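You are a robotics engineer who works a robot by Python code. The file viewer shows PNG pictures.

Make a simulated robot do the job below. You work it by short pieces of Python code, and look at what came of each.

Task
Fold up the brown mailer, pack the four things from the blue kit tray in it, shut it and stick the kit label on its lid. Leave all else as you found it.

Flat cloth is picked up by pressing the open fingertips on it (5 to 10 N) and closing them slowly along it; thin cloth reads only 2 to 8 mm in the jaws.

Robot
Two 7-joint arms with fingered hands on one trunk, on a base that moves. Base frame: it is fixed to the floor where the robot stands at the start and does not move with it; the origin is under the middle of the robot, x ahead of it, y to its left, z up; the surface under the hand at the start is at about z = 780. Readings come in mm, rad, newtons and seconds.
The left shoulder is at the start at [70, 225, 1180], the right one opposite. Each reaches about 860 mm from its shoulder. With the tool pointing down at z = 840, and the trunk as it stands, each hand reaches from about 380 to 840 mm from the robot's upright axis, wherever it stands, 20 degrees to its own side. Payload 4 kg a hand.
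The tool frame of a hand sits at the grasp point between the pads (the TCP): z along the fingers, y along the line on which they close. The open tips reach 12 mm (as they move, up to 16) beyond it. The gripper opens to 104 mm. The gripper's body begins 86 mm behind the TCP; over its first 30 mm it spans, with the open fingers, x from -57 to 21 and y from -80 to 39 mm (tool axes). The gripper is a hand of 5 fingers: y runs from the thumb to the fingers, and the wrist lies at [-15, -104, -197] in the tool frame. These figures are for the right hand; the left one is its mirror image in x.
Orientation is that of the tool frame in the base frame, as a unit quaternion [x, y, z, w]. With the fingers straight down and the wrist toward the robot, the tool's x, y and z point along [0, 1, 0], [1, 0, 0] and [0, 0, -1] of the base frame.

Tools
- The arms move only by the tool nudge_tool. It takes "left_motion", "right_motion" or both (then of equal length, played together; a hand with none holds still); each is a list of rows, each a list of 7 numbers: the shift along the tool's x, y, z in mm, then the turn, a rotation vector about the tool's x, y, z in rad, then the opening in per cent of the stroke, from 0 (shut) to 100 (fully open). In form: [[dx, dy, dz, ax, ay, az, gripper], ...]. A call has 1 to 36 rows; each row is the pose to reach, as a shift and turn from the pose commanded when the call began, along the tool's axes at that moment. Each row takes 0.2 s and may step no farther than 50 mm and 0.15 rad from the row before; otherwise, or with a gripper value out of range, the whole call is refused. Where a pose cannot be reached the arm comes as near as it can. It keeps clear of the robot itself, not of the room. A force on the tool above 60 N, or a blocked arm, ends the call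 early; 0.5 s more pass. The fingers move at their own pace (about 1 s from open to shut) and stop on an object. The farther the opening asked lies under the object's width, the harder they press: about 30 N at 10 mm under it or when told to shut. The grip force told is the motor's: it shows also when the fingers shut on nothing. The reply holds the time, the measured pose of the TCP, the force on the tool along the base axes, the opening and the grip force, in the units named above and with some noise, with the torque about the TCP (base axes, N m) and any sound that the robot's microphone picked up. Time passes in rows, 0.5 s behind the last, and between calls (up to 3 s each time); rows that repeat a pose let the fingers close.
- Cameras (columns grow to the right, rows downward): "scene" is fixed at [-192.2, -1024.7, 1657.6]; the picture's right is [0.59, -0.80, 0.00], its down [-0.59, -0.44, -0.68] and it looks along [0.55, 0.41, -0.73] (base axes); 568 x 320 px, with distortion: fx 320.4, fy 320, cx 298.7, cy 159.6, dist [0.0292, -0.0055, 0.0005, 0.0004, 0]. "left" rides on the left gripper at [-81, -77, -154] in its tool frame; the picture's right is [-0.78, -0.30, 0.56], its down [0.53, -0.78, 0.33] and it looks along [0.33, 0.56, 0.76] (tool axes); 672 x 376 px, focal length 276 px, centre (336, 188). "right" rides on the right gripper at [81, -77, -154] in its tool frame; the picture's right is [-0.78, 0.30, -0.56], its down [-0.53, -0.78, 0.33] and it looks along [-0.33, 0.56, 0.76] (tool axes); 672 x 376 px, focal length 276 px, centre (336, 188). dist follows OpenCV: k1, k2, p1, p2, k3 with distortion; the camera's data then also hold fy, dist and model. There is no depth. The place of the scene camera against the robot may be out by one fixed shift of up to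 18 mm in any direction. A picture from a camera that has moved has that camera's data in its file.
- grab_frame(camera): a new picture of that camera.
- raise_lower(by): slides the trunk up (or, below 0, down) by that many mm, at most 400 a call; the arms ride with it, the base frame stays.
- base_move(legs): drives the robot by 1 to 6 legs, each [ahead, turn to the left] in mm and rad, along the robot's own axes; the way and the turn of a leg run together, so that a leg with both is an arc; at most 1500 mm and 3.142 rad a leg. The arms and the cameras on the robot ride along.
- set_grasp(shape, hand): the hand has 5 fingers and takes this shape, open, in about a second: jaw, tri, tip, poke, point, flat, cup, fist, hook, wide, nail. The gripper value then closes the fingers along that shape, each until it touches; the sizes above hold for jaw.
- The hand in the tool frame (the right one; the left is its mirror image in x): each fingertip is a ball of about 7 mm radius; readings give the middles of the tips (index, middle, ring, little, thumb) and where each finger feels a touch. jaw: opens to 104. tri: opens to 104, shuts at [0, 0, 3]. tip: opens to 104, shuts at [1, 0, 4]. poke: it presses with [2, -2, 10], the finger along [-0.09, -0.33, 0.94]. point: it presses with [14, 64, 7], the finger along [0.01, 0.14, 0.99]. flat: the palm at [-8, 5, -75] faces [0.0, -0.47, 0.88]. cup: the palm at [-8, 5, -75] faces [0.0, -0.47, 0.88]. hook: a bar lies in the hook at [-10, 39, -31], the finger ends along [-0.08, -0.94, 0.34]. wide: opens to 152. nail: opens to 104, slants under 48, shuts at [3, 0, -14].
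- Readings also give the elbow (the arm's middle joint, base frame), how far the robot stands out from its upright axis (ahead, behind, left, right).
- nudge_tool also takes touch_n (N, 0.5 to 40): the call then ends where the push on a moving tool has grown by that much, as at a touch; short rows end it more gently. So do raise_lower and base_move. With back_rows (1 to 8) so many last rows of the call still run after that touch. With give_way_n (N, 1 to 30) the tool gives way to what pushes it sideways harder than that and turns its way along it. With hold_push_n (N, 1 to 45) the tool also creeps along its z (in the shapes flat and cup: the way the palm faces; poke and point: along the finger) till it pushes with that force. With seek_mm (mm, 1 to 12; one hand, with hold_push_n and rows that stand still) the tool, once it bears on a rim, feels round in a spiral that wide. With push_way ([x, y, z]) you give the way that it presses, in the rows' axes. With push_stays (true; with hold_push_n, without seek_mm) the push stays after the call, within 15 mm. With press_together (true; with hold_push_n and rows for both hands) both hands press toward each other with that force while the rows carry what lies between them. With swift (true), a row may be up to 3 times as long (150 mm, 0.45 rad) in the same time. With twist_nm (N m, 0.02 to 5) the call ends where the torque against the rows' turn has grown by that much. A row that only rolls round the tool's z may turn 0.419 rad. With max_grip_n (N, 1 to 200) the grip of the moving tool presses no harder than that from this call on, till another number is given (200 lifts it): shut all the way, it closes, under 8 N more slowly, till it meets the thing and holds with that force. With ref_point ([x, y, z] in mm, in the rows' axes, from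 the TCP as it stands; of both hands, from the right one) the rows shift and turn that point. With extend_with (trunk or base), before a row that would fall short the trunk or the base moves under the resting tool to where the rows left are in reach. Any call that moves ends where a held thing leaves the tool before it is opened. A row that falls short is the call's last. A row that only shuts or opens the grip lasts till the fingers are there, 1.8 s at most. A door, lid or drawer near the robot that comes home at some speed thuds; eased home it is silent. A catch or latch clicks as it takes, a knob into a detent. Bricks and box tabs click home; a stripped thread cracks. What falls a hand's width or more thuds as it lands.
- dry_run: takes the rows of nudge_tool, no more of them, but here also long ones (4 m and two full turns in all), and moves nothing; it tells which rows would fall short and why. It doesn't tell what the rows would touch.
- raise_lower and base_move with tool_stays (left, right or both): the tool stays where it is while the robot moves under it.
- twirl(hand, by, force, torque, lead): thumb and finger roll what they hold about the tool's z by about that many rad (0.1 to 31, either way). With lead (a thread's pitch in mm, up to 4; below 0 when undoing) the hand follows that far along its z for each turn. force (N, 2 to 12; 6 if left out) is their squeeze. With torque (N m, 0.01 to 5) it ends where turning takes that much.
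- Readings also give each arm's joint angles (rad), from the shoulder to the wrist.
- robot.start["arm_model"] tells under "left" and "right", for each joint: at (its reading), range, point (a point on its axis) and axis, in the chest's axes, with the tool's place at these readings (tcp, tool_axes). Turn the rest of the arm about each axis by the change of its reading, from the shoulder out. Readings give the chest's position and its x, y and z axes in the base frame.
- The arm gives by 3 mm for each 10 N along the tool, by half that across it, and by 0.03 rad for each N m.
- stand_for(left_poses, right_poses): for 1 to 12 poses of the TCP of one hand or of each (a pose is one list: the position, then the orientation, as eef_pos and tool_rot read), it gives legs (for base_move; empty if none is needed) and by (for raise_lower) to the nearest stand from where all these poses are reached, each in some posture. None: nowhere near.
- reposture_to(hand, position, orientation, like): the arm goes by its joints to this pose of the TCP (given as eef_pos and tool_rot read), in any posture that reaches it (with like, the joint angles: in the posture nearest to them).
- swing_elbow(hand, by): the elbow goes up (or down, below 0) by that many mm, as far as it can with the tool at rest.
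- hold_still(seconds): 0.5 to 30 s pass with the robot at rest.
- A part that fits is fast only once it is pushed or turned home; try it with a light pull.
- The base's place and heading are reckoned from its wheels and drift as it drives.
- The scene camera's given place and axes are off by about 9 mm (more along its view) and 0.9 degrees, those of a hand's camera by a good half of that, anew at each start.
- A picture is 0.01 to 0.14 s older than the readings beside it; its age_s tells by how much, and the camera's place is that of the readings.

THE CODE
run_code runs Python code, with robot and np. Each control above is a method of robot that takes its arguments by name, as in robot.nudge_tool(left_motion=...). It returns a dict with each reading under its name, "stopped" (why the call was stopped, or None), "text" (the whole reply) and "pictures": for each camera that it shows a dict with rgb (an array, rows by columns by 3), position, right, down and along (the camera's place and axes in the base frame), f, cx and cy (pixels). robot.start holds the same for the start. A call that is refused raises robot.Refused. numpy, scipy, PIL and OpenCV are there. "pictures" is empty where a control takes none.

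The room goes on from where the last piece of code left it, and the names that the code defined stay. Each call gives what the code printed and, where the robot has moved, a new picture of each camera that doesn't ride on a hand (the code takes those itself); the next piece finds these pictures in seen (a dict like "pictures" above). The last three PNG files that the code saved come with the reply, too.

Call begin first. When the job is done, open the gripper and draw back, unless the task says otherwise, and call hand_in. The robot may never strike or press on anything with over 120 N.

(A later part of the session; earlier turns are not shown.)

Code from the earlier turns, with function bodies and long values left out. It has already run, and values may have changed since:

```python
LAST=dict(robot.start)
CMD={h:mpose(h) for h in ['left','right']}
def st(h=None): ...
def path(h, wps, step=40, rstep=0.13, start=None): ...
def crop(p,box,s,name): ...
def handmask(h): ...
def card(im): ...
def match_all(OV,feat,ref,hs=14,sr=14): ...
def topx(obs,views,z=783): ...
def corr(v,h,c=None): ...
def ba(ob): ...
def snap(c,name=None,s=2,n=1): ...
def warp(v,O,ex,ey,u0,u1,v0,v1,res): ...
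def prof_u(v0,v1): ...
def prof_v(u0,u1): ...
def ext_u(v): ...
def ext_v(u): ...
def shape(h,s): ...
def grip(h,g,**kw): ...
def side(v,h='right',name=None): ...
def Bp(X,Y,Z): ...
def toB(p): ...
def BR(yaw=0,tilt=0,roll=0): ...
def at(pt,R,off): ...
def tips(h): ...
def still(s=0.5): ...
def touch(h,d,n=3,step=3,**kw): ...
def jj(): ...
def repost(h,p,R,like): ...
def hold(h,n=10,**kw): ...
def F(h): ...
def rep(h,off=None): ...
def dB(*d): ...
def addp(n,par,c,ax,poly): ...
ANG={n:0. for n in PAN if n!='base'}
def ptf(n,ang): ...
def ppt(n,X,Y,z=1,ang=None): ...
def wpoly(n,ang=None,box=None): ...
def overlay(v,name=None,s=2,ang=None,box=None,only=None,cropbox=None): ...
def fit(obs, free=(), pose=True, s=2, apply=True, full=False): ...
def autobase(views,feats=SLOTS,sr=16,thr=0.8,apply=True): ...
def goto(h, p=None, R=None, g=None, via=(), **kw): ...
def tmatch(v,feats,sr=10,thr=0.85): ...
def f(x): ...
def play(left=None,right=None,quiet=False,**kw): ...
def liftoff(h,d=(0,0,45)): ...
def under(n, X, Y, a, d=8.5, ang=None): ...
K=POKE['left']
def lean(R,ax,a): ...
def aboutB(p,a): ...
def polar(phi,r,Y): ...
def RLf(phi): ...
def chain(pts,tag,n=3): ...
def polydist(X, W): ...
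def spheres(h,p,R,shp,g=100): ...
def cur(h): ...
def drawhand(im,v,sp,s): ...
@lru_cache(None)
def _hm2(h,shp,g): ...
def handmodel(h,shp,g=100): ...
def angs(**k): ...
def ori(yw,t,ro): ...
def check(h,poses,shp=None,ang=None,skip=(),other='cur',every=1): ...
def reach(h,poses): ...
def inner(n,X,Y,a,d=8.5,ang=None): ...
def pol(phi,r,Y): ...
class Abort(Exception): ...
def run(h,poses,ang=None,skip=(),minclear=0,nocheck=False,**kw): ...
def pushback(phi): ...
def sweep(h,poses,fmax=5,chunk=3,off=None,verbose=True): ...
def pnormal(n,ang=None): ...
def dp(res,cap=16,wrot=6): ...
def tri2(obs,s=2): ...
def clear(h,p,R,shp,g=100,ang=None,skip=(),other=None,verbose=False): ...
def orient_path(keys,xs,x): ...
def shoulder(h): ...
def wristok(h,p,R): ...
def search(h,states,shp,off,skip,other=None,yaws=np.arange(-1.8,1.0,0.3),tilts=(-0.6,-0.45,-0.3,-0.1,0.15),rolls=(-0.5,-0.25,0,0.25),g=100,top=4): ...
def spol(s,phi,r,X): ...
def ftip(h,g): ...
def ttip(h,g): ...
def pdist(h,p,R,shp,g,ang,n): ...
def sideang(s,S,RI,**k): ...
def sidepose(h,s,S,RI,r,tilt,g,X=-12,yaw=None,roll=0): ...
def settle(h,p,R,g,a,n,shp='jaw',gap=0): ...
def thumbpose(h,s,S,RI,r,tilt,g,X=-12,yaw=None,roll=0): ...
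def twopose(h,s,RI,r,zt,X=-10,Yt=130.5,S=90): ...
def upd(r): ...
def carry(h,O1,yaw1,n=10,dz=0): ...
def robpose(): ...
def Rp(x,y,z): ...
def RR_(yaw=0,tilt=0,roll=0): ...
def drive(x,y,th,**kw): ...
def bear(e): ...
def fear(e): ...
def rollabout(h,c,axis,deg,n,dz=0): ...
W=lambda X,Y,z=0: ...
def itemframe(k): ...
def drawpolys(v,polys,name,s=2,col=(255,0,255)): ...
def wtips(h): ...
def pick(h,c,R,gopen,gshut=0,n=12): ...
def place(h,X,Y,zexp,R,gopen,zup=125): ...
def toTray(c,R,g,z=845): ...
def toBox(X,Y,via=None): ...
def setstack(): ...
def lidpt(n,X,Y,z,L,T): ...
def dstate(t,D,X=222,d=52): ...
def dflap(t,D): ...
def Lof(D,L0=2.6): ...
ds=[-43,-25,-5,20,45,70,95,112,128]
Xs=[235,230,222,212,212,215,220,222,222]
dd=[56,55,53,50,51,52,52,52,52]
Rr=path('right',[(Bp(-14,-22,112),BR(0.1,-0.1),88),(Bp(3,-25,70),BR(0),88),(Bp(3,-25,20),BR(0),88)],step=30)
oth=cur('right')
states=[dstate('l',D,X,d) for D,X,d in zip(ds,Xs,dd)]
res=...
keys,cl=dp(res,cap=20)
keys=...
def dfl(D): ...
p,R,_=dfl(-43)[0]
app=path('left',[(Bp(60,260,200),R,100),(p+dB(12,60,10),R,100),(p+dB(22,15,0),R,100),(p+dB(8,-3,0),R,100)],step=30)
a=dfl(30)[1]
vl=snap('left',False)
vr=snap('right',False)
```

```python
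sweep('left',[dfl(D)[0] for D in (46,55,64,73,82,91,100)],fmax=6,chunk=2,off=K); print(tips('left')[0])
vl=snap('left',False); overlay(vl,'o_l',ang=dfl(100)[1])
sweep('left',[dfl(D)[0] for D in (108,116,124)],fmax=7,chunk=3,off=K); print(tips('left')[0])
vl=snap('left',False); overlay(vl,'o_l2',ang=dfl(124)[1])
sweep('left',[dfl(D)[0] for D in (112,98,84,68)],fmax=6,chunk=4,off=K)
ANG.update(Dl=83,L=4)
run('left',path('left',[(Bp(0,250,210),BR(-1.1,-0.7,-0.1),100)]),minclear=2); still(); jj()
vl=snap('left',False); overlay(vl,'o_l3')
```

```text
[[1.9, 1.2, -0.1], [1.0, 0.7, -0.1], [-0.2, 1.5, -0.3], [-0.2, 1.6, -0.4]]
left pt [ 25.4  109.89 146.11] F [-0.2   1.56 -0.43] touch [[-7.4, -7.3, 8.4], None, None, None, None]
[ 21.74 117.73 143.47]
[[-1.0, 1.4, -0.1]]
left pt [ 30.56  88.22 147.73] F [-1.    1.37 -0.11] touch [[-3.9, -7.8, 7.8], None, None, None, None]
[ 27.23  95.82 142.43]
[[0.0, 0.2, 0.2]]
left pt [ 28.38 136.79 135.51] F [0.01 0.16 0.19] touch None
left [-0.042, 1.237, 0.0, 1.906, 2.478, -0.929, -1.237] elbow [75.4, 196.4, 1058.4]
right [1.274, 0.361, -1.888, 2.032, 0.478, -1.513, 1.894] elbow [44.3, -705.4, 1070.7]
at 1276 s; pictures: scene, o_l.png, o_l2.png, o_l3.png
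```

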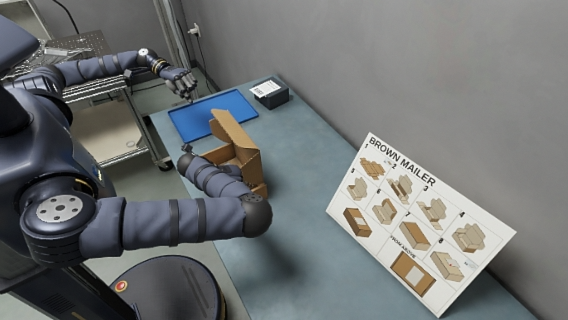

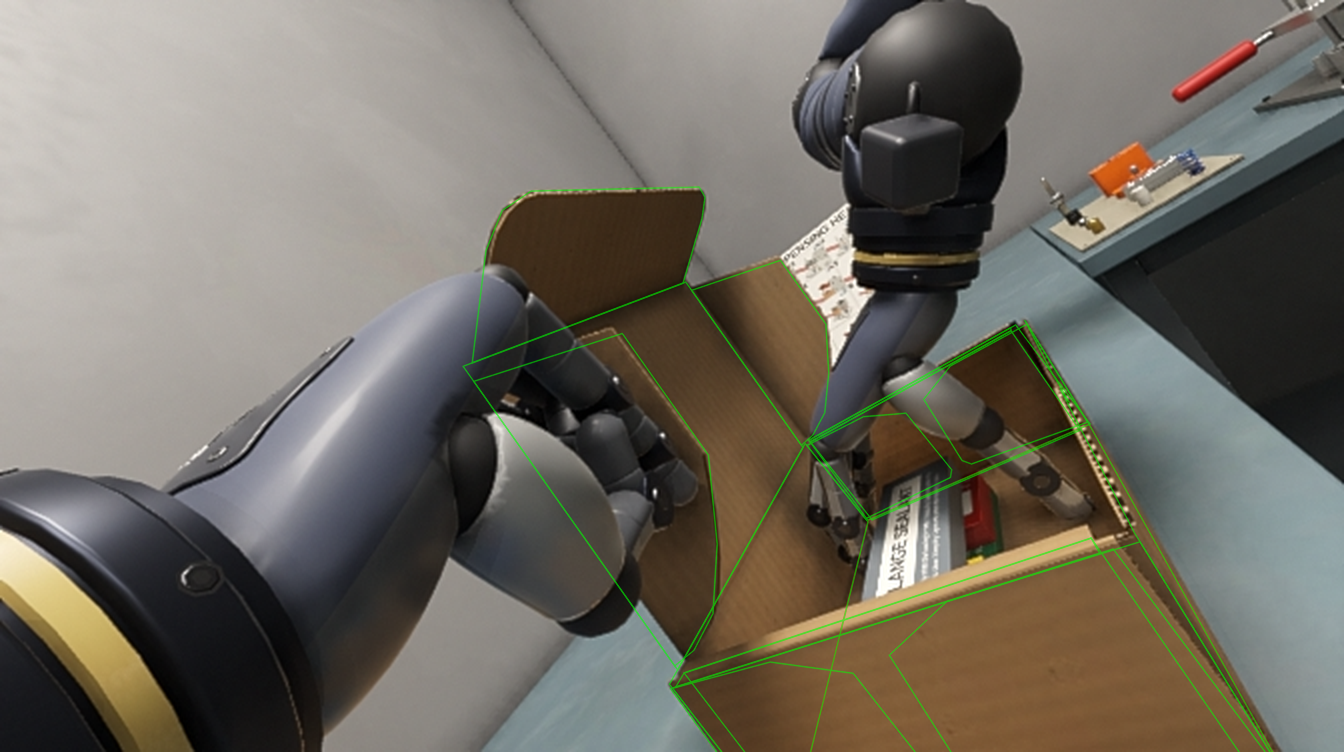

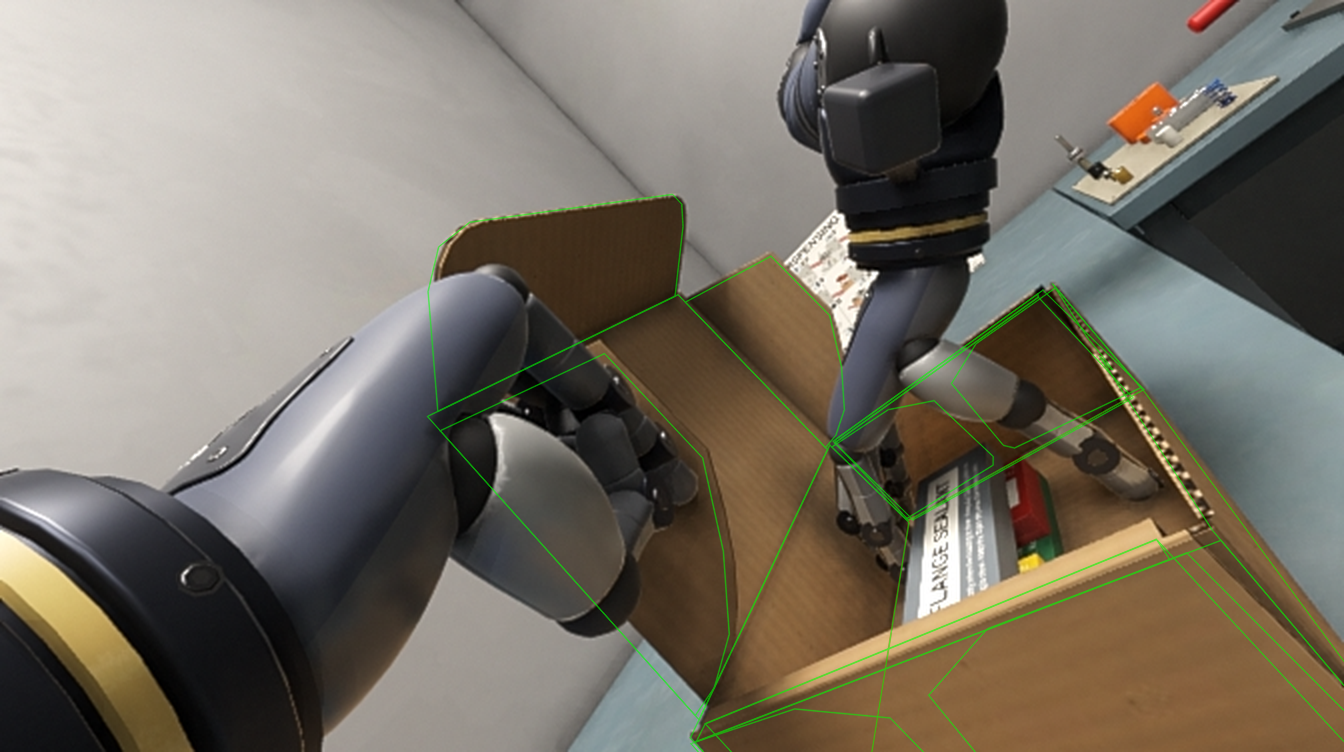

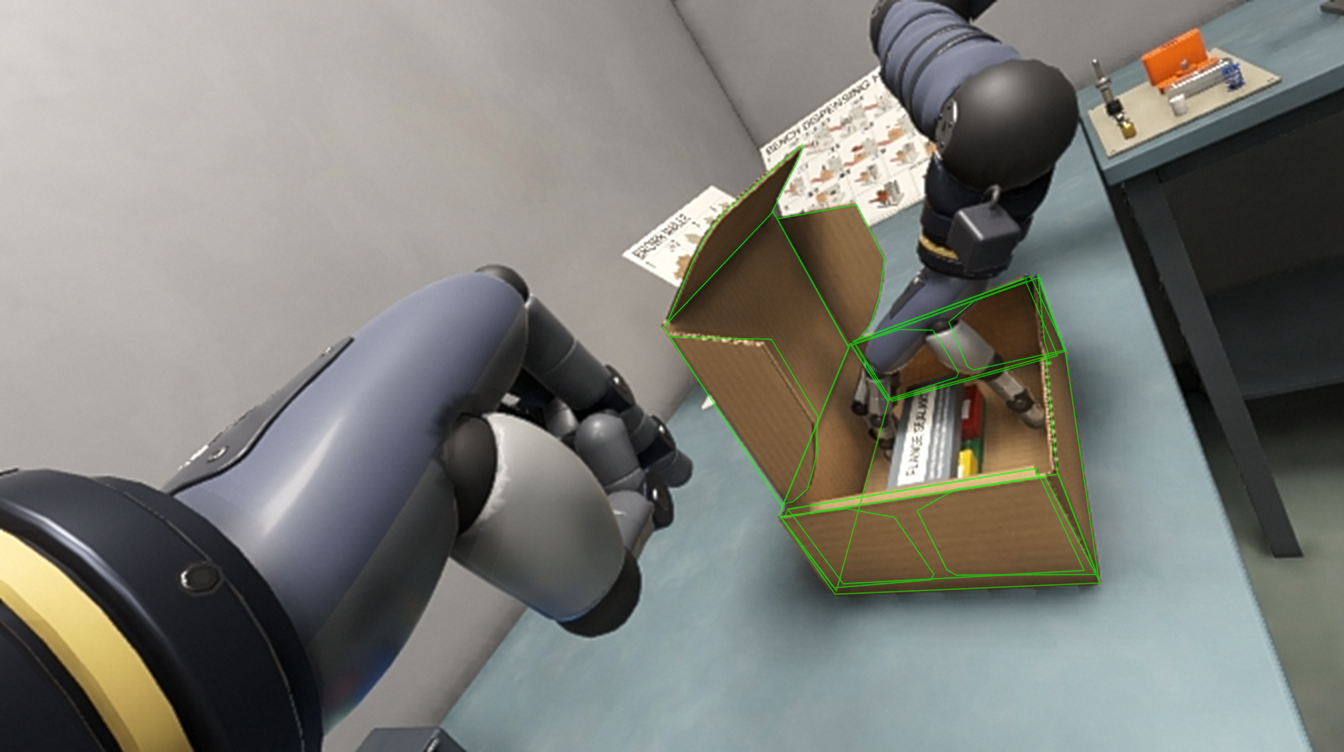

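```python
fit([(vl,'L',303.5,110,663,325),(vl,'L',303.5,-110,774,212),(vl,'Dl',274,176,764,344),(vl,'Dl',220,176,814,426),(vl,'Dr',274,-176,855,205),(vl,'base',-77.5,120.5,1100,583),(vl,'base',77.5,120.5,835,595)],free=('L','Dl','Dr'),pose=False)
YB=45
def closepose(L,T,b=45,a=50,maxtilt=0.45,Y=YB):
    an=angs(L=L,T=T); th=ppt('T',303.5+b,Y,1-8.7,an); fg=ppt('L',303.5-a,Y,1-8.7,an)
    d=(fg-th)[[0,2]]; D=np.linalg.norm(d); tilt=-np.arctan2(d[1],d[0]); g=(D-15)/1.04
    if tilt>maxtilt: tilt=maxtilt
    R=BR(0,tilt-1/D); return (at(Bp(*th),R,ttip('right',g)),R,g),an
CS=[(4,57),(10,60),(18,63),(28,66),(38,68),(48,70),(56,74),(61,82),(63,92),(63,102),(66,102),(69,101),(72,99)]
RA=BR(-1.8,-0.6); pA=at(Bp(80+1.2+8.5,50,38),RA,[-6,7+0.52*10,4])
print(toB(pA),wristok('left',pA,RA),clear('left',pA,RA,'jaw',10,verbose=True)[:4]); oth=spheres('left',pA,RA,'jaw',10)
for L,T in CS:
    (p,R,g),an=closepose(L,T); print((L,T),toB(p).round(),round(g),'tip',ppt('T',374,0,1,an)[[0,2]].round(),round(wristok('right',p,R)),clear('right',p,R,'jaw',g,ang=an,other=oth,verbose=True)[:3])
```

```text
d [-0.  0.  0. -0.  0. -0.] yaw -21.6 {'L': np.float64(4.1), 'Dl': np.float64(76.7), 'Dr': np.float64(89.1)} res [ 0.13  0.74 -0.58 -0.45  0.66  1.05 -0.76 -0.96  0.42  0.25 -0.61 -0.23  0.   -0.64]
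[98.34 60.64 34.41] 37.02911378680403 [('L', -2, 'fing'), ('B', -1, 'fing'), ('Dl', 8, 'palm'), ('BEl', 12, 'thumb')]
(4, 57) [ 85.  45. 241.] 74 tip [ 16. 263.] 104 [('T', 0, 'ttip'), ('L', 36, 'ttip'), ('Dl', 68, 'tip')]
(10, 60) [ 65.  45. 234.] 73 tip [ -5. 252.] 122 [('T', 0, 'ttip'), ('L', 33, 'tip'), ('Dl', 63, 'tip')]
(18, 63) [ 40.  45. 222.] 72 tip [-29. 235.] 144 [('T', 0, 'ttip'), ('L', 23, 'tip'), ('Dl', 58, 'tip')]
(28, 66) [ 12.  45. 203.] 71 tip [-55. 210.] 169 [('T', 0, 'ttip'), ('L', 9, 'tip'), ('other', 53, 'tip/fing')]
(38, 68) [-11.  45. 183.] 71 tip [-76. 182.] 181 [('T', 0, 'ttip'), ('L', 0, 'tip'), ('Dl', 51, 'tip')]
(48, 70) [-28.  45. 165.] 70 tip [-91. 151.] 138 [('T', 0, 'ttip'), ('L', 0, 'tip'), ('Dl', 51, 'tip')]
(56, 74) [-38.  45. 147.] 69 tip [-97. 122.] 110 [('T', 0, 'ttip'), ('L', 0, 'tip'), ('Dl', 51, 'tip')]
(61, 82) [-43.  45. 134.] 66 tip [-93. 100.] 95 [('T', 0, 'ttip'), ('L', 0, 'tip'), ('F', 40, 'ttip')]
(63, 92) [-42.  45. 127.] 61 tip [-84.  87.] 91 [('T', -1, 'ttip'), ('L', 0, 'tip'), ('F', 30, 'ttip')]
(63, 102) [-39.  45. 125.] 56 tip [-72.  83.] 91 [('T', -1, 'ttip'), ('L', 0, 'tip'), ('F', 27, 'ttip')]
(66, 102) [-41.  45. 118.] 56 tip [-72.  75.] 91 [('T', -1, 'ttip'), ('L', 0, 'tip'), ('F', 19, 'ttip')]
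(69, 101) [-44.  45. 112.] 57 tip [-73.  67.] 93 [('T', 0, 'ttip'), ('L', 0, 'tip'), ('F', 11, 'ttip')]
(72, 99) [-46.  45. 106.] 58 tip [-75.  59.] 96 [('T', 0, 'ttip'), ('L', 0, 'tip'), ('F', 3, 'ttip')]
at 1276 s; pictures: none, as the robot has not moved
```

```python
out=[]
for yw in (-1.2,-1.35,-1.5,-1.65):
  for tl in (-0.9,-0.7,-0.5):
    for ro in (-0.4,-0.2,0,0.2,0.4):
        R=BR(yw,tl,ro); p=at(Bp(79+1.2+8,52,36),R,[-6,7+0.52*10,4])
        c=min([clear('left',p,R,'jaw',10,ang=angs(L=L),skip=[('tip','B',8)],verbose=True)[0] for L in (4,30,60)],key=lambda t:t[1]); out.append((c[1],(yw,tl,ro),c,round(wristok('left',p,R))))
for o in sorted(out,key=lambda t:-t[0])[:12]: print(o)
```

```text
(6, (-1.5, -0.7, -0.4), ('B', 6, 'fing'), 5)
(6, (-1.5, -0.5, -0.4), ('B', 6, 'ttip'), 23)
(5, (-1.65, -0.7, -0.4), ('B', 5, 'fing'), -20)
(5, (-1.65, -0.5, -0.4), ('B', 5, 'fing'), -2)
(3, (-1.35, -0.7, -0.4), ('B', 3, 'ttip'), 32)
(3, (-1.35, -0.5, -0.4), ('B', 3, 'ttip'), 49)
(3, (-1.5, -0.7, -0.2), ('B', 3, 'fing'), 43)
(3, (-1.5, -0.5, -0.2), ('B', 3, 'fing'), 62)
(3, (-1.65, -0.7, -0.2), ('B', 3, 'fing'), 16)
(3, (-1.65, -0.5, -0.2), ('B', 3, 'fing'), 37)
(-3, (-1.35, -0.7, -0.2), ('B', -3, 'thumb'), 71)
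(-4, (-1.2, -0.7, -0.4), ('B', -4, 'thumb'), 60)
at 1276 s; pictures: none, as the robot has not moved
```

```python
shape('left','jaw'); still(); grip('left',50); grip('left',10); print(LAST['left_fingertips'])
RA=BR(-1.52,-0.6,-0.25); pA=at(Bp(79+1.2+9,52,36),RA,[-6,7+0.52*10,4])
L=path('left',[(Bp(60,260,130),RA,10),(pA+dB(22,110,15),RA,10),(pA+dB(18,0,0),RA,10),(pA,RA,10)],step=30); print(check('left',L),min(wristok('left',q[0],q[1]) for q in L)); run('left',L,minclear=0); goto('left',pA,RA); st('left'); print(tips('left')[:2]); jj()
liftoff('right',dB(-2,0,35))
(p,R,g),an=closepose(4,57)
Rr=path('right',[(Bp(-6,-25,75),BR(0),88),(Bp(-18,-15,112),BR(0,-0.1),88),(Bp(-62,20,170),BR(0,0),80),(Bp(-70,45,250),BR(0,0.15),74),(Bp(-40,45,310),BR(0,0.3),74),(p+[0,0,55],R,74),(p+[0,0,14],R,74)],step=30); print(check('right',Rr),min(wristok('right',q[0],q[1]) for q in Rr),reach('right',Rr))
```

```text
[[-5.9, 10.5, 3.3], [10.6, 11.1, 3.9], [28.1, 12.8, 0.1], [43.2, 14.8, -11.8], [0.2, -9.1, 1.9]]
(2, 14, ('B', 2, 'tip')) 6.4262319904991045
left p [ 332.7 -392.3  813.7] err [-1.19  0.64  2.62] rerr 0.005 F [0.4, -0.1, -0.7] op 10.5 gf 0.0
[[ 87.39  51.76  38.73]
 [104.6   51.49  35.77]]
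left [0.759, 0.403, -0.726, 0.986, 2.016, -1.431, -1.419] elbow [203.6, -54.7, 953.0]
right [1.274, 0.361, -1.888, 2.032, 0.478, -1.515, 1.894] elbow [44.9, -707.4, 1070.9]
>> stopped in row 3 (right hand): the held thing left the tool; the commanded pose is now the measured one
(5, 0, ('stack', 5, 'tip')) 71.04944678903945 every row is in reach
at 1287 s; pictures: scene
```

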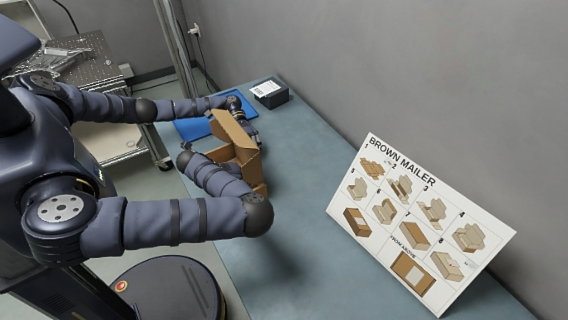

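```python
run('right',Rr,minclear=3); still(); st('right'); jj(); print(toB(LAST['chest position']))
vl=snap('left',False); vr=snap('right',False); overlay(vl,'o_l'); overlay(vr,'o_r')
```

```text
right p [ 316.4 -405.8 1035. ] err [-1.25  0.87  0.33] rerr 0.005 F [-0.3, -0.3, 1.4] op 76.2 gf 0.0
left [0.759, 0.403, -0.726, 0.984, 2.016, -1.433, -1.419] elbow [205.3, -54.7, 953.4]
right [1.742, 0.129, -1.529, 1.372, 1.525, -1.604, 1.264] elbow [91.6, -643.2, 1220.9]
[-436.66  -21.69  386.5 ]
at 1292 s; pictures: scene, o_l.png, o_r.png
```

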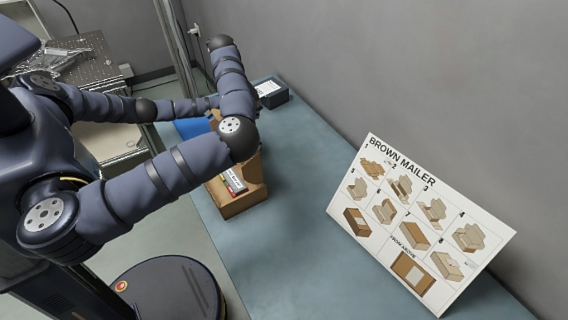

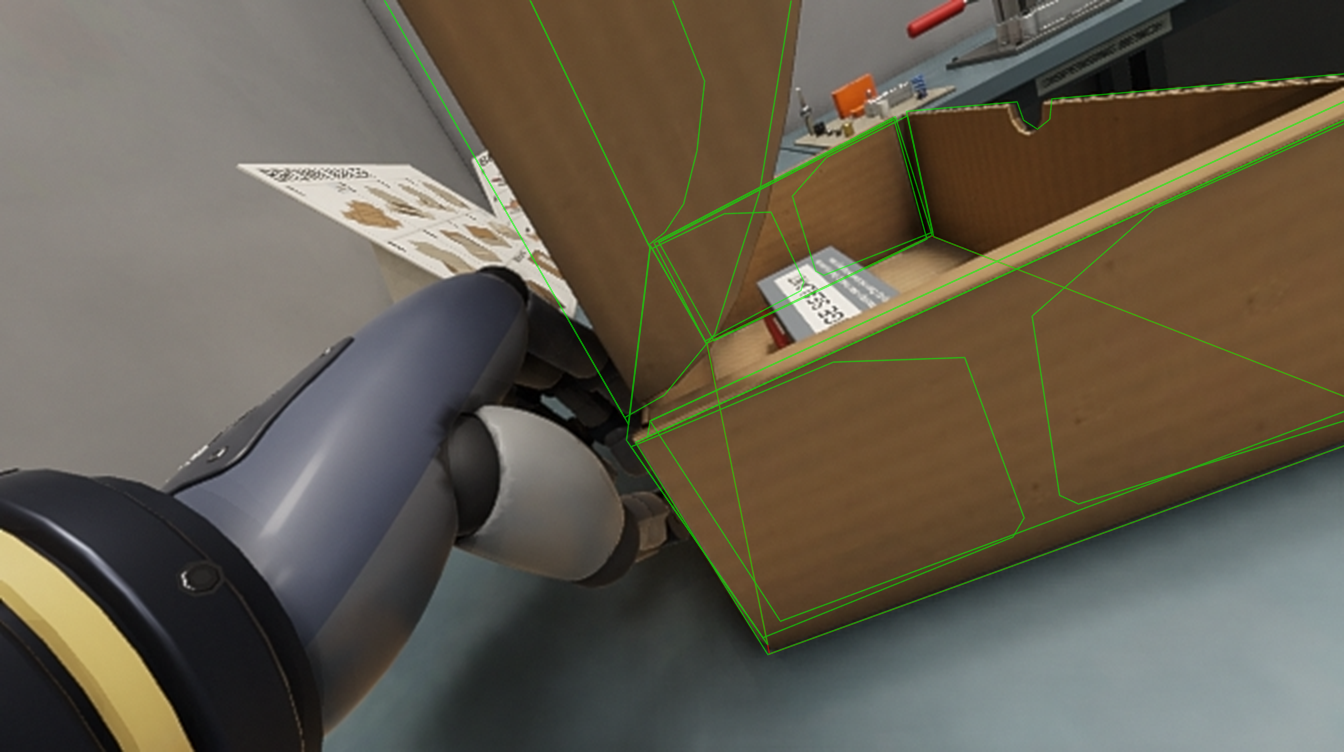

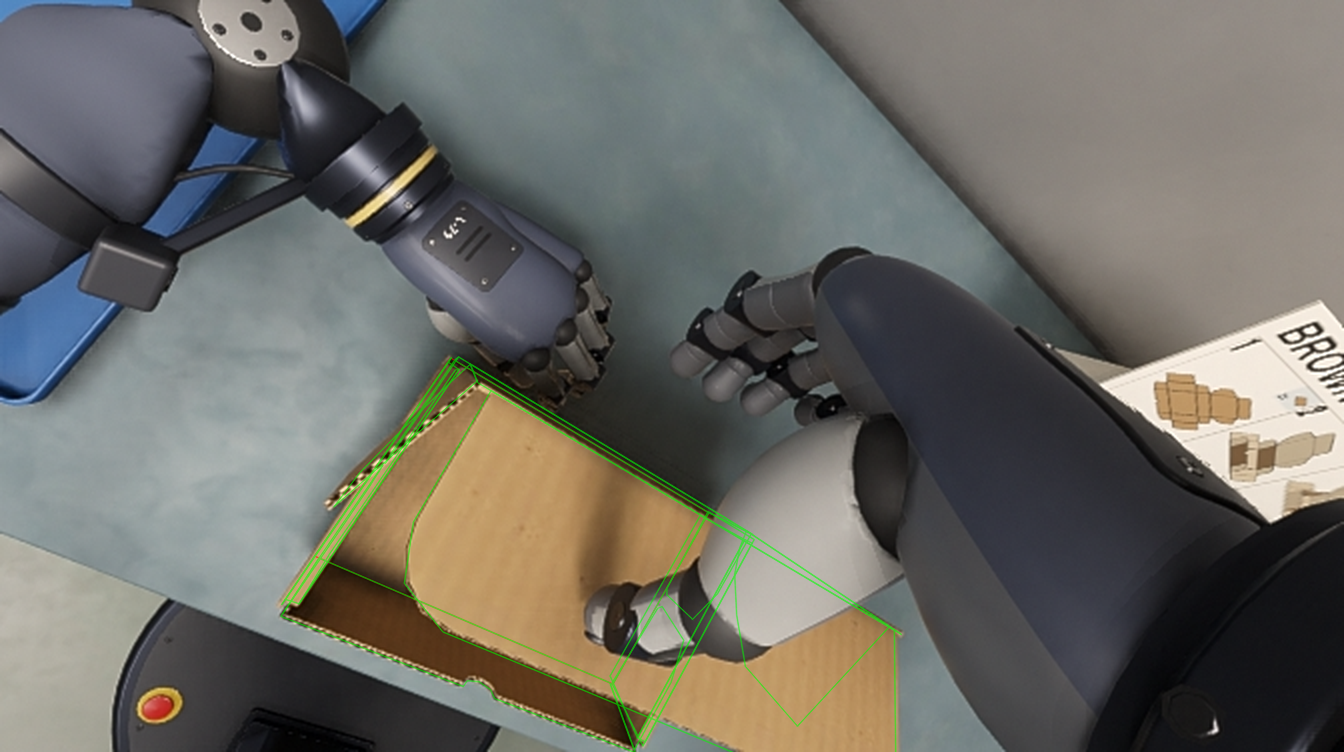

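```python
def cseq(states,n=2,**kw):
    out=[]
    for a,b in zip(states[:-1],states[1:]):
        for t in np.linspace(0,1,n+1)[1:]:
            out.append(closepose(a[0]+(b[0]-a[0])*t,a[1]+(b[1]-a[1])*t,**kw)[0])
    return out
seq=[closepose(4,57)[0]]+cseq(CS[:4]); seq=[(at(p+R@ttip('right',g),R,ttip('right',74)),R,74) for p,R,g in seq]
sweep('right',seq,fmax=6,chunk=2,off=ttip('right',74)); st('left')
an=angs(L=28,T=66); vl=snap('left',False); vr=snap('right',False); overlay(vl,'o_l',ang=an); overlay(vr,'o_r',ang=an)
```

```text
[[-0.1, 0.0, 0.4], [1.0, -0.4, 0.9], [1.2, 0.0, 1.5], [0.4, 0.5, 2.0]]
right pt [-30.6   45.56 219.27] F [0.41 0.49 2.04] touch [None, None, None, None, [-0.7, -43.8, 7.7]]
left p [ 333.8 -392.5  813.1] err [-0.4  0.   0. ] rerr 0.003 F [1.1, -0.2, -0.9] op 10.5 gf 0.1
at 1296 s; pictures: scene, o_l.png, o_r.png
```

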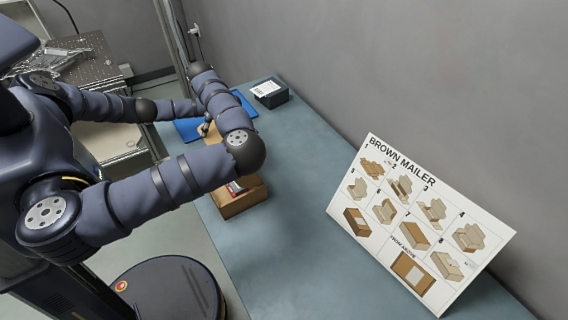

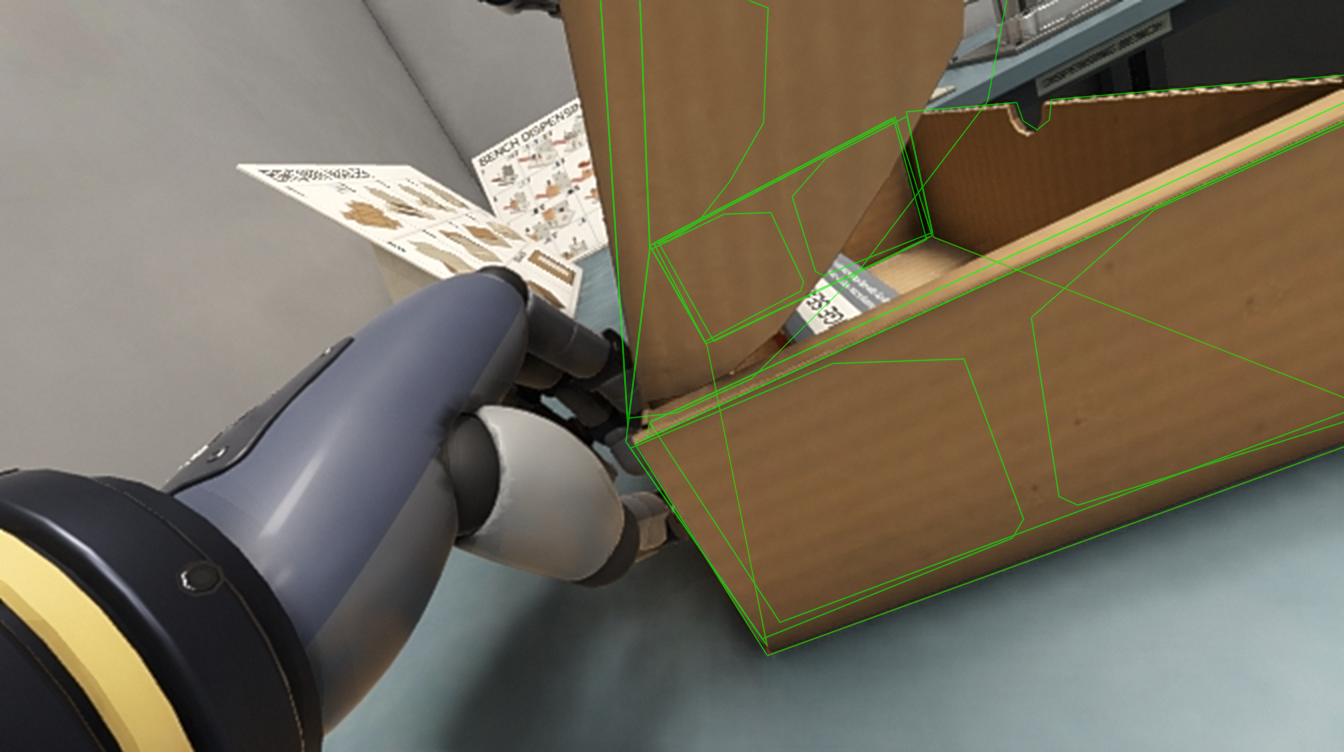

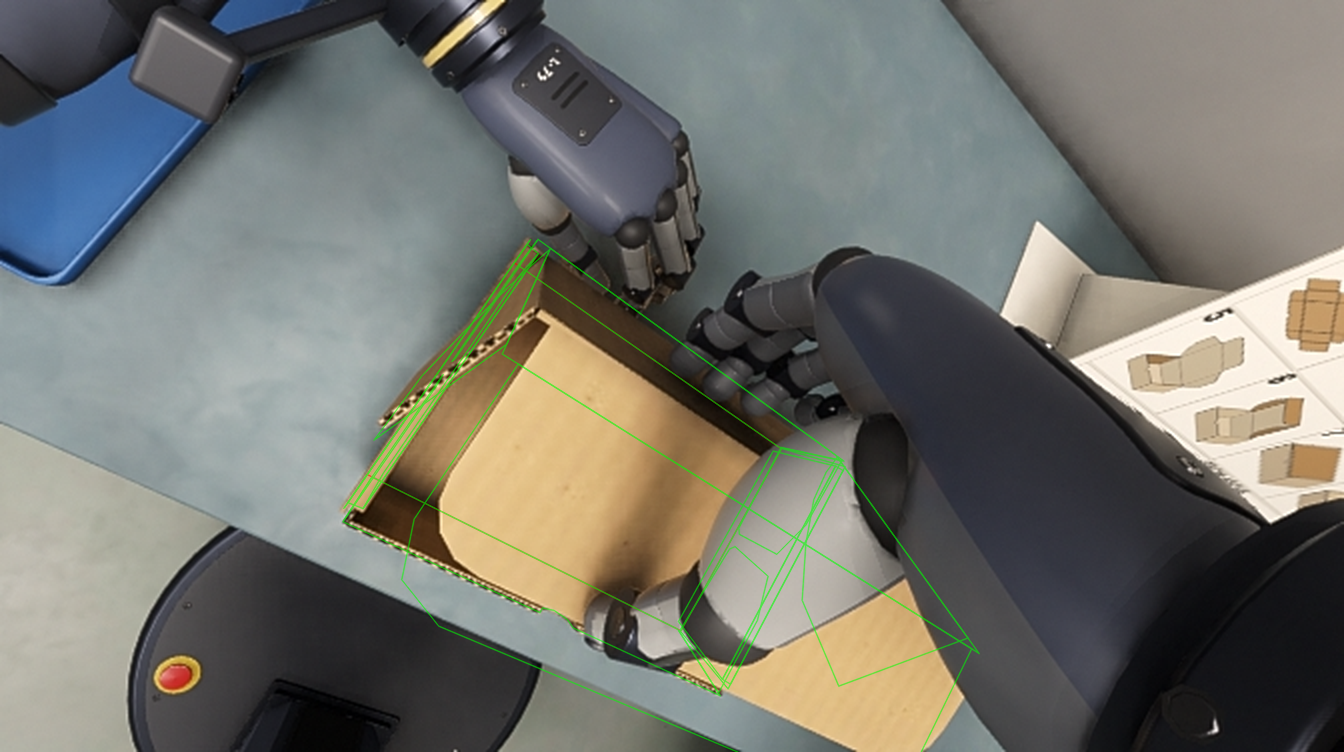

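```python
A0=dict(ANG); ANG.update(L=18,T=70)
a_,_=fit([(vr,'L',303.5,110,540,310),(vr,'Dl',274,176,380,424),(vr,'T',352,105,440,497),(vr,'T',374,84,467,568),(vl,'Dl',220,176,963,38),(vl,'L',(152.5,110),(303.5,110),560,0),(vl,'L',(152.5,110),(303.5,110),636,400)],free=('L','T','Dl','B'),pose=False,apply=False); ANG.update(A0)
vl3=snap('left',False,n=4); crop(vl3,(295,150,415,230),10,'c.png'); overlay(vr,'o_r',ang=a_)
```

```text
d [-0. -0. -0.  0.  0. -0.] yaw -21.6 {'L': np.float64(18.5), 'T': np.float64(79.0), 'Dl': np.float64(76.2), 'B': np.float64(90.4)} res [ -4.03   1.13   0.12   0.68   1.8  -10.97   0.19   5.34   1.63   1.14  -0.43  -0.31]
at 1296 s; pictures: c.png, o_r.png
```

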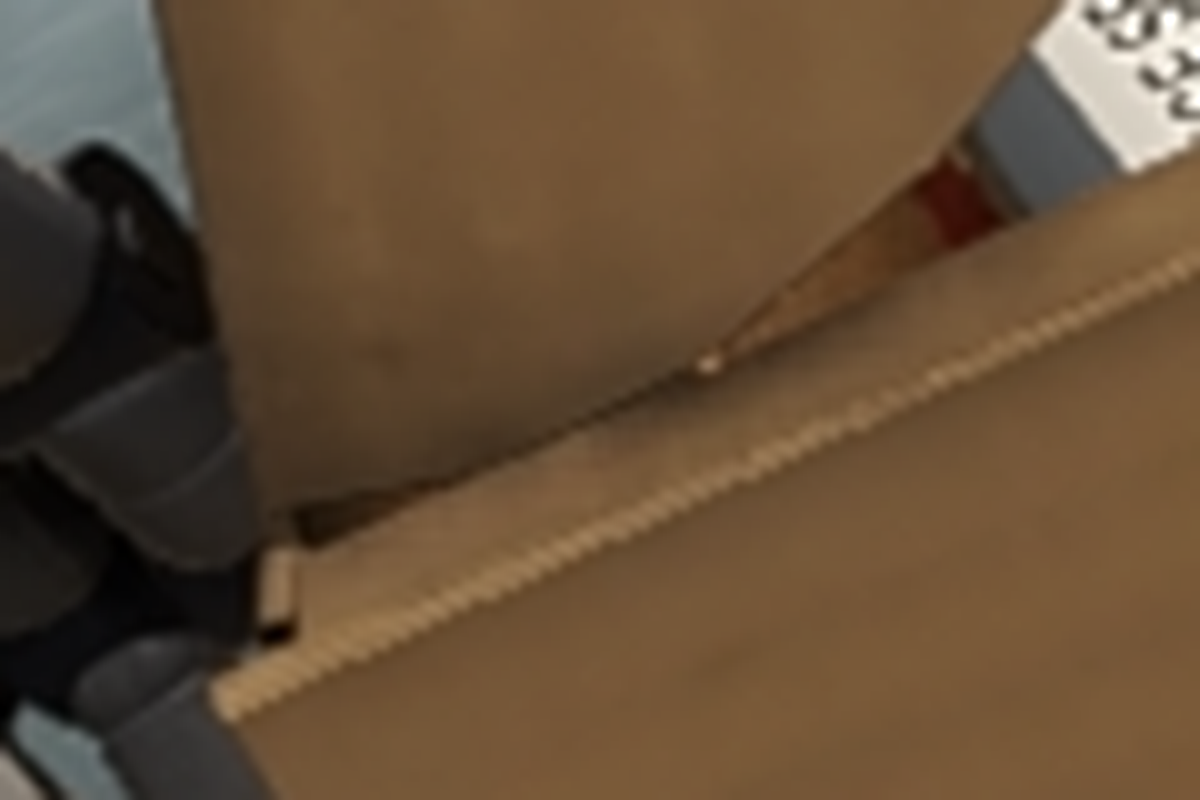

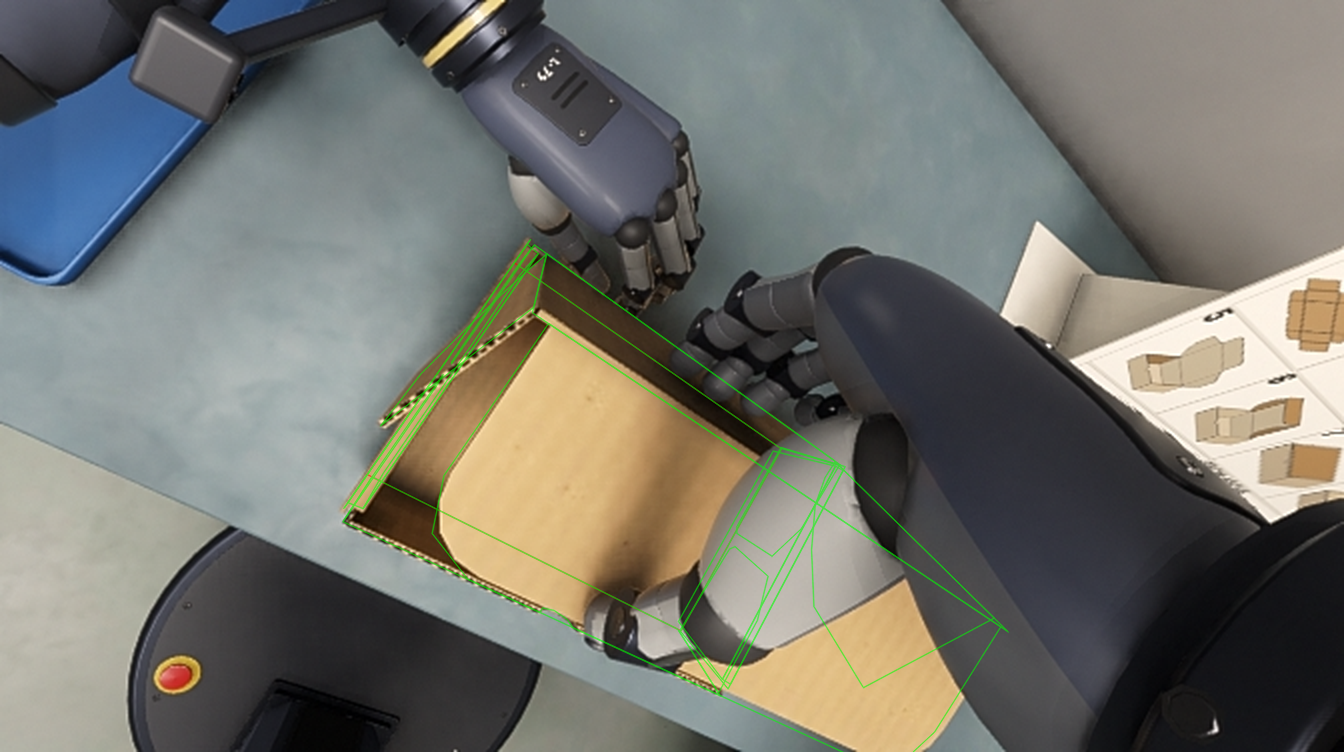

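```python
def rootpose(L,T,b=16,tilt=0.4,g=74,gap=0):
    an=angs(L=L,T=T); th=ppt('T',303.5+b,YB,1-8.7-gap,an); R=BR(0,tilt); return (at(Bp(*th),R,ttip('right',g)),R,g),an
p,R=CMD['right']
ps=path('right',[(p+dB(8,0,30),R,74),(p+dB(25,0,58),R,74),rootpose(8,58,gap=16)[0]],step=20); sweep('right',ps,fmax=4,chunk=8,off=ttip('right',74))
vr=snap('right',False); overlay(vr,'o_r0',ang=angs(L=8,T=58))
seq=[rootpose(L,T)[0] for L,T in [(8,58),(12,59),(16,60),(20,61),(24,62),(28,62),(32,62),(36,63)]]
sweep('right',seq,fmax=6,chunk=2,off=ttip('right',74)); st('left')
an=angs(L=34,T=63,B=90); vl=snap('left',False,n=3); vr=snap('right',False); overlay(vl,'o_l',ang=an); overlay(vr,'o_r',ang=an)
```

```text
[[0.6, -0.2, -0.4]]
right pt [ 60.12  44.37 254.56] F [ 0.6  -0.22 -0.38] touch None
[[0.2, -0.4, 1.3], [1.0, 0.8, 2.8], [2.4, 0.4, 5.4], [0.6, -0.3, 4.5]]
right pt [-21.05  45.39 208.33] F [ 0.65 -0.28  4.46] touch [None, None, None, None, [1.0, -42.2, 7.3]]
left p [ 332.5 -392.6  813.2] err [-1.7 -0.1  0.1] rerr 0.003 F [-0.3, -0.6, 0.2] op 10.5 gf 0.0
at 1302 s; pictures: scene, o_r0.png, o_l.png, o_r.png
```

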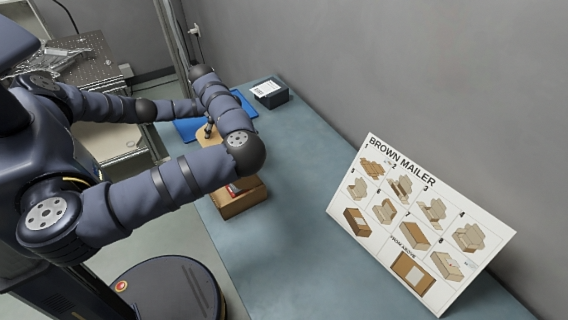

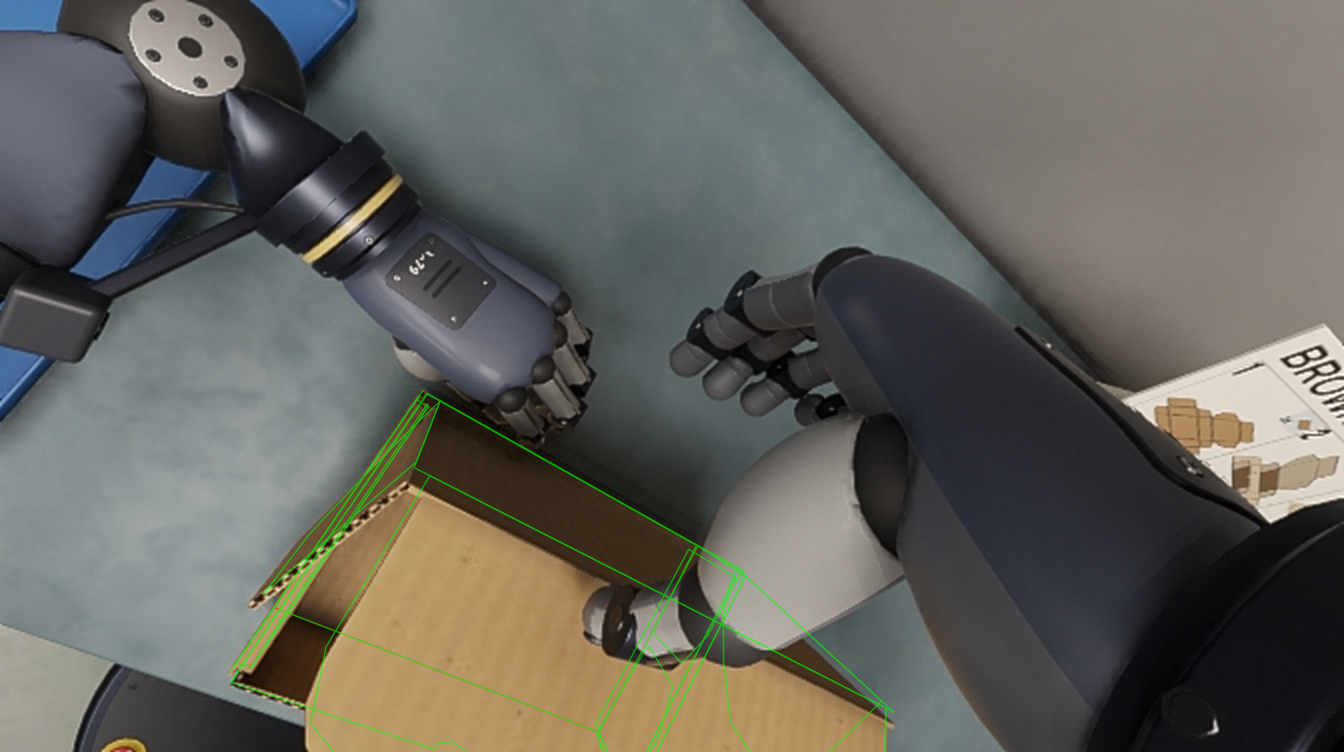

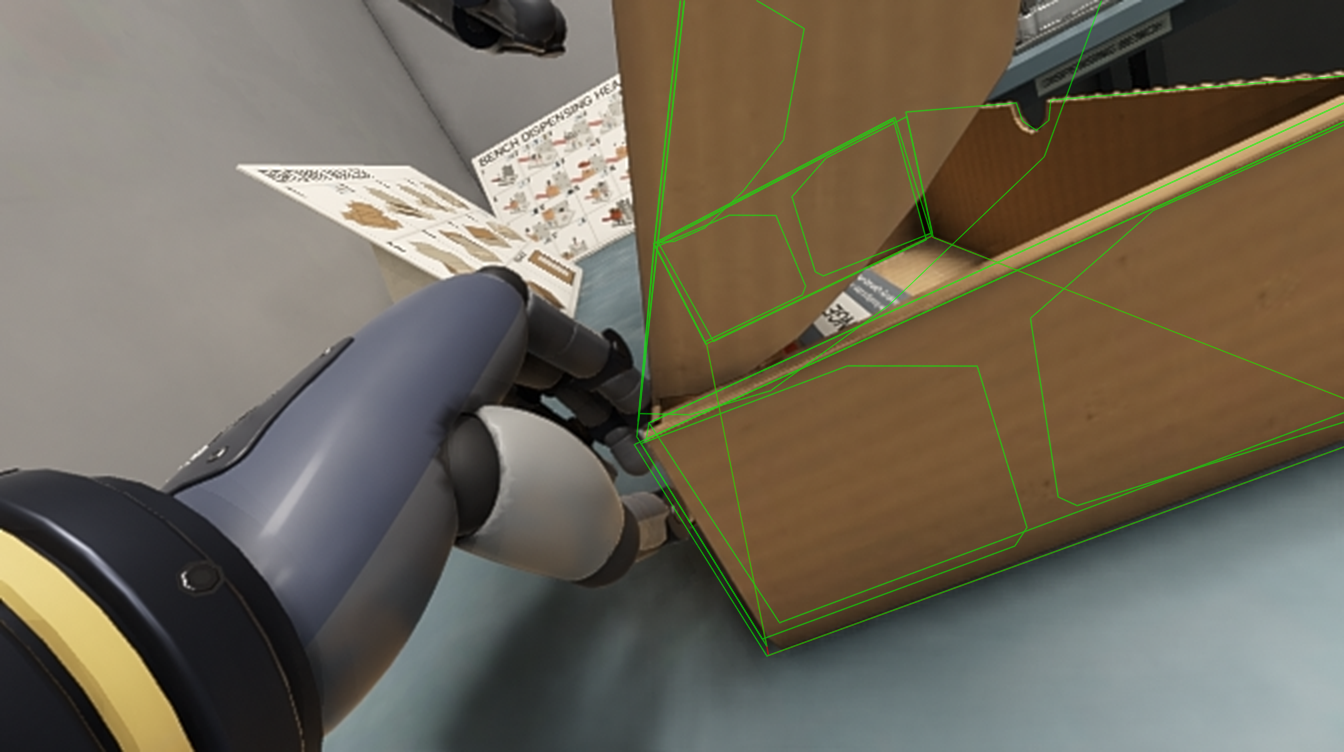

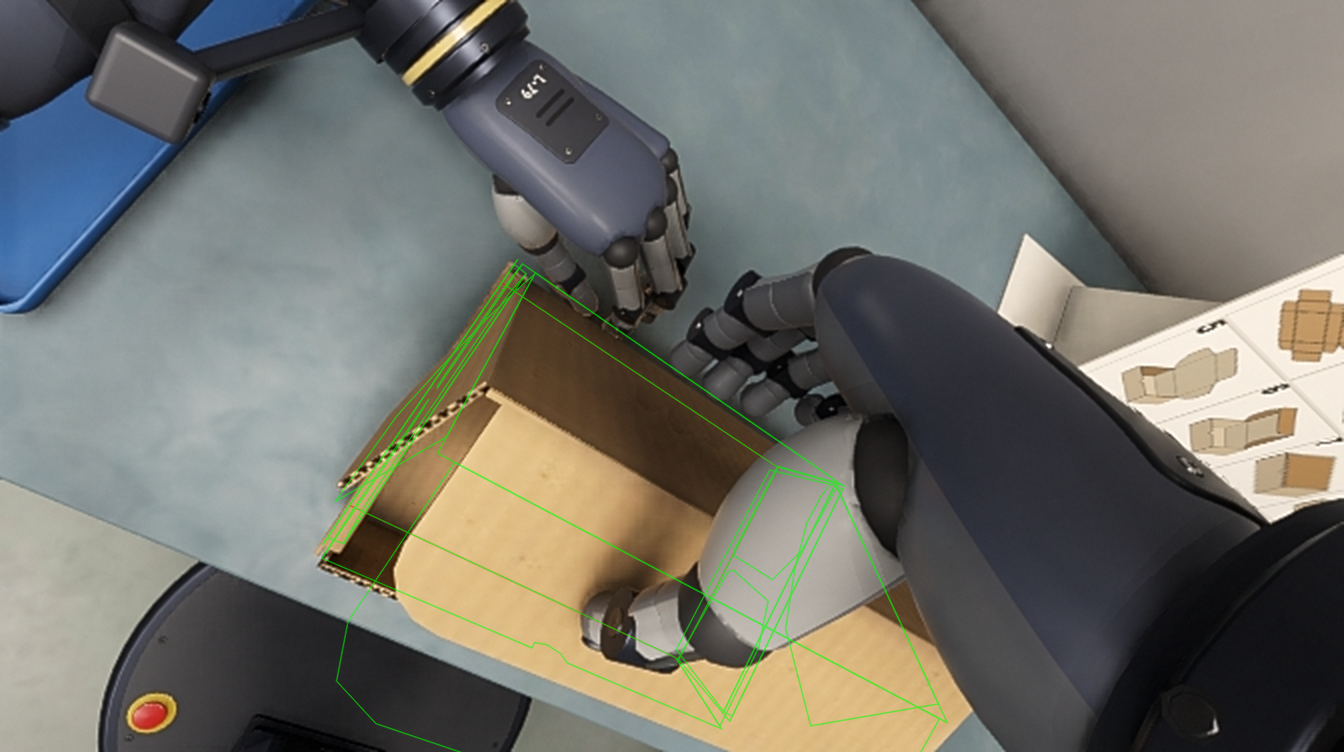

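```python
crop(vl,(295,150,415,230),10,'c.png')
A0=dict(ANG); ANG.update(L=22,T=75)
a_,_=fit([(vr,'L',303.5,110,487,385),(vr,'Dl',274,176,339,486),(vl,'Dl',220,176,1018,45),(vl,'L',(152.5,110),(303.5,110),614,0),(vl,'L',(152.5,110),(303.5,110),652,400)],free=('L','Dl','B'),pose=False,apply=False); ANG.update(A0)
p,R=CMD['right']
ps=path('right',[(p+dB(10,0,25),R,74),(p+dB(25,0,75),R,74)],step=15); sweep('right',ps,fmax=6,chunk=8,off=ttip('right',74))
vl=snap('left',False,n=3); vr=snap('right',False); an=angs(L=12,T=58); overlay(vl,'o_l',ang=an); overlay(vr,'o_r',ang=an)
```

```text
d [-0.  0.  0.  0.  0. -0.] yaw -21.6 {'L': np.float64(17.9), 'Dl': np.float64(75.8), 'B': np.float64(94.2)} res [ 0.81 -1.14  0.23 -0.5   0.42  1.88  0.13 -2.67]
[[-0.2, -0.2, 0.0]]
right pt [  3.07  46.05 282.11] F [-0.17 -0.15  0.  ] touch None
at 1304 s; pictures: scene, c.png, o_l.png, o_r.png
```

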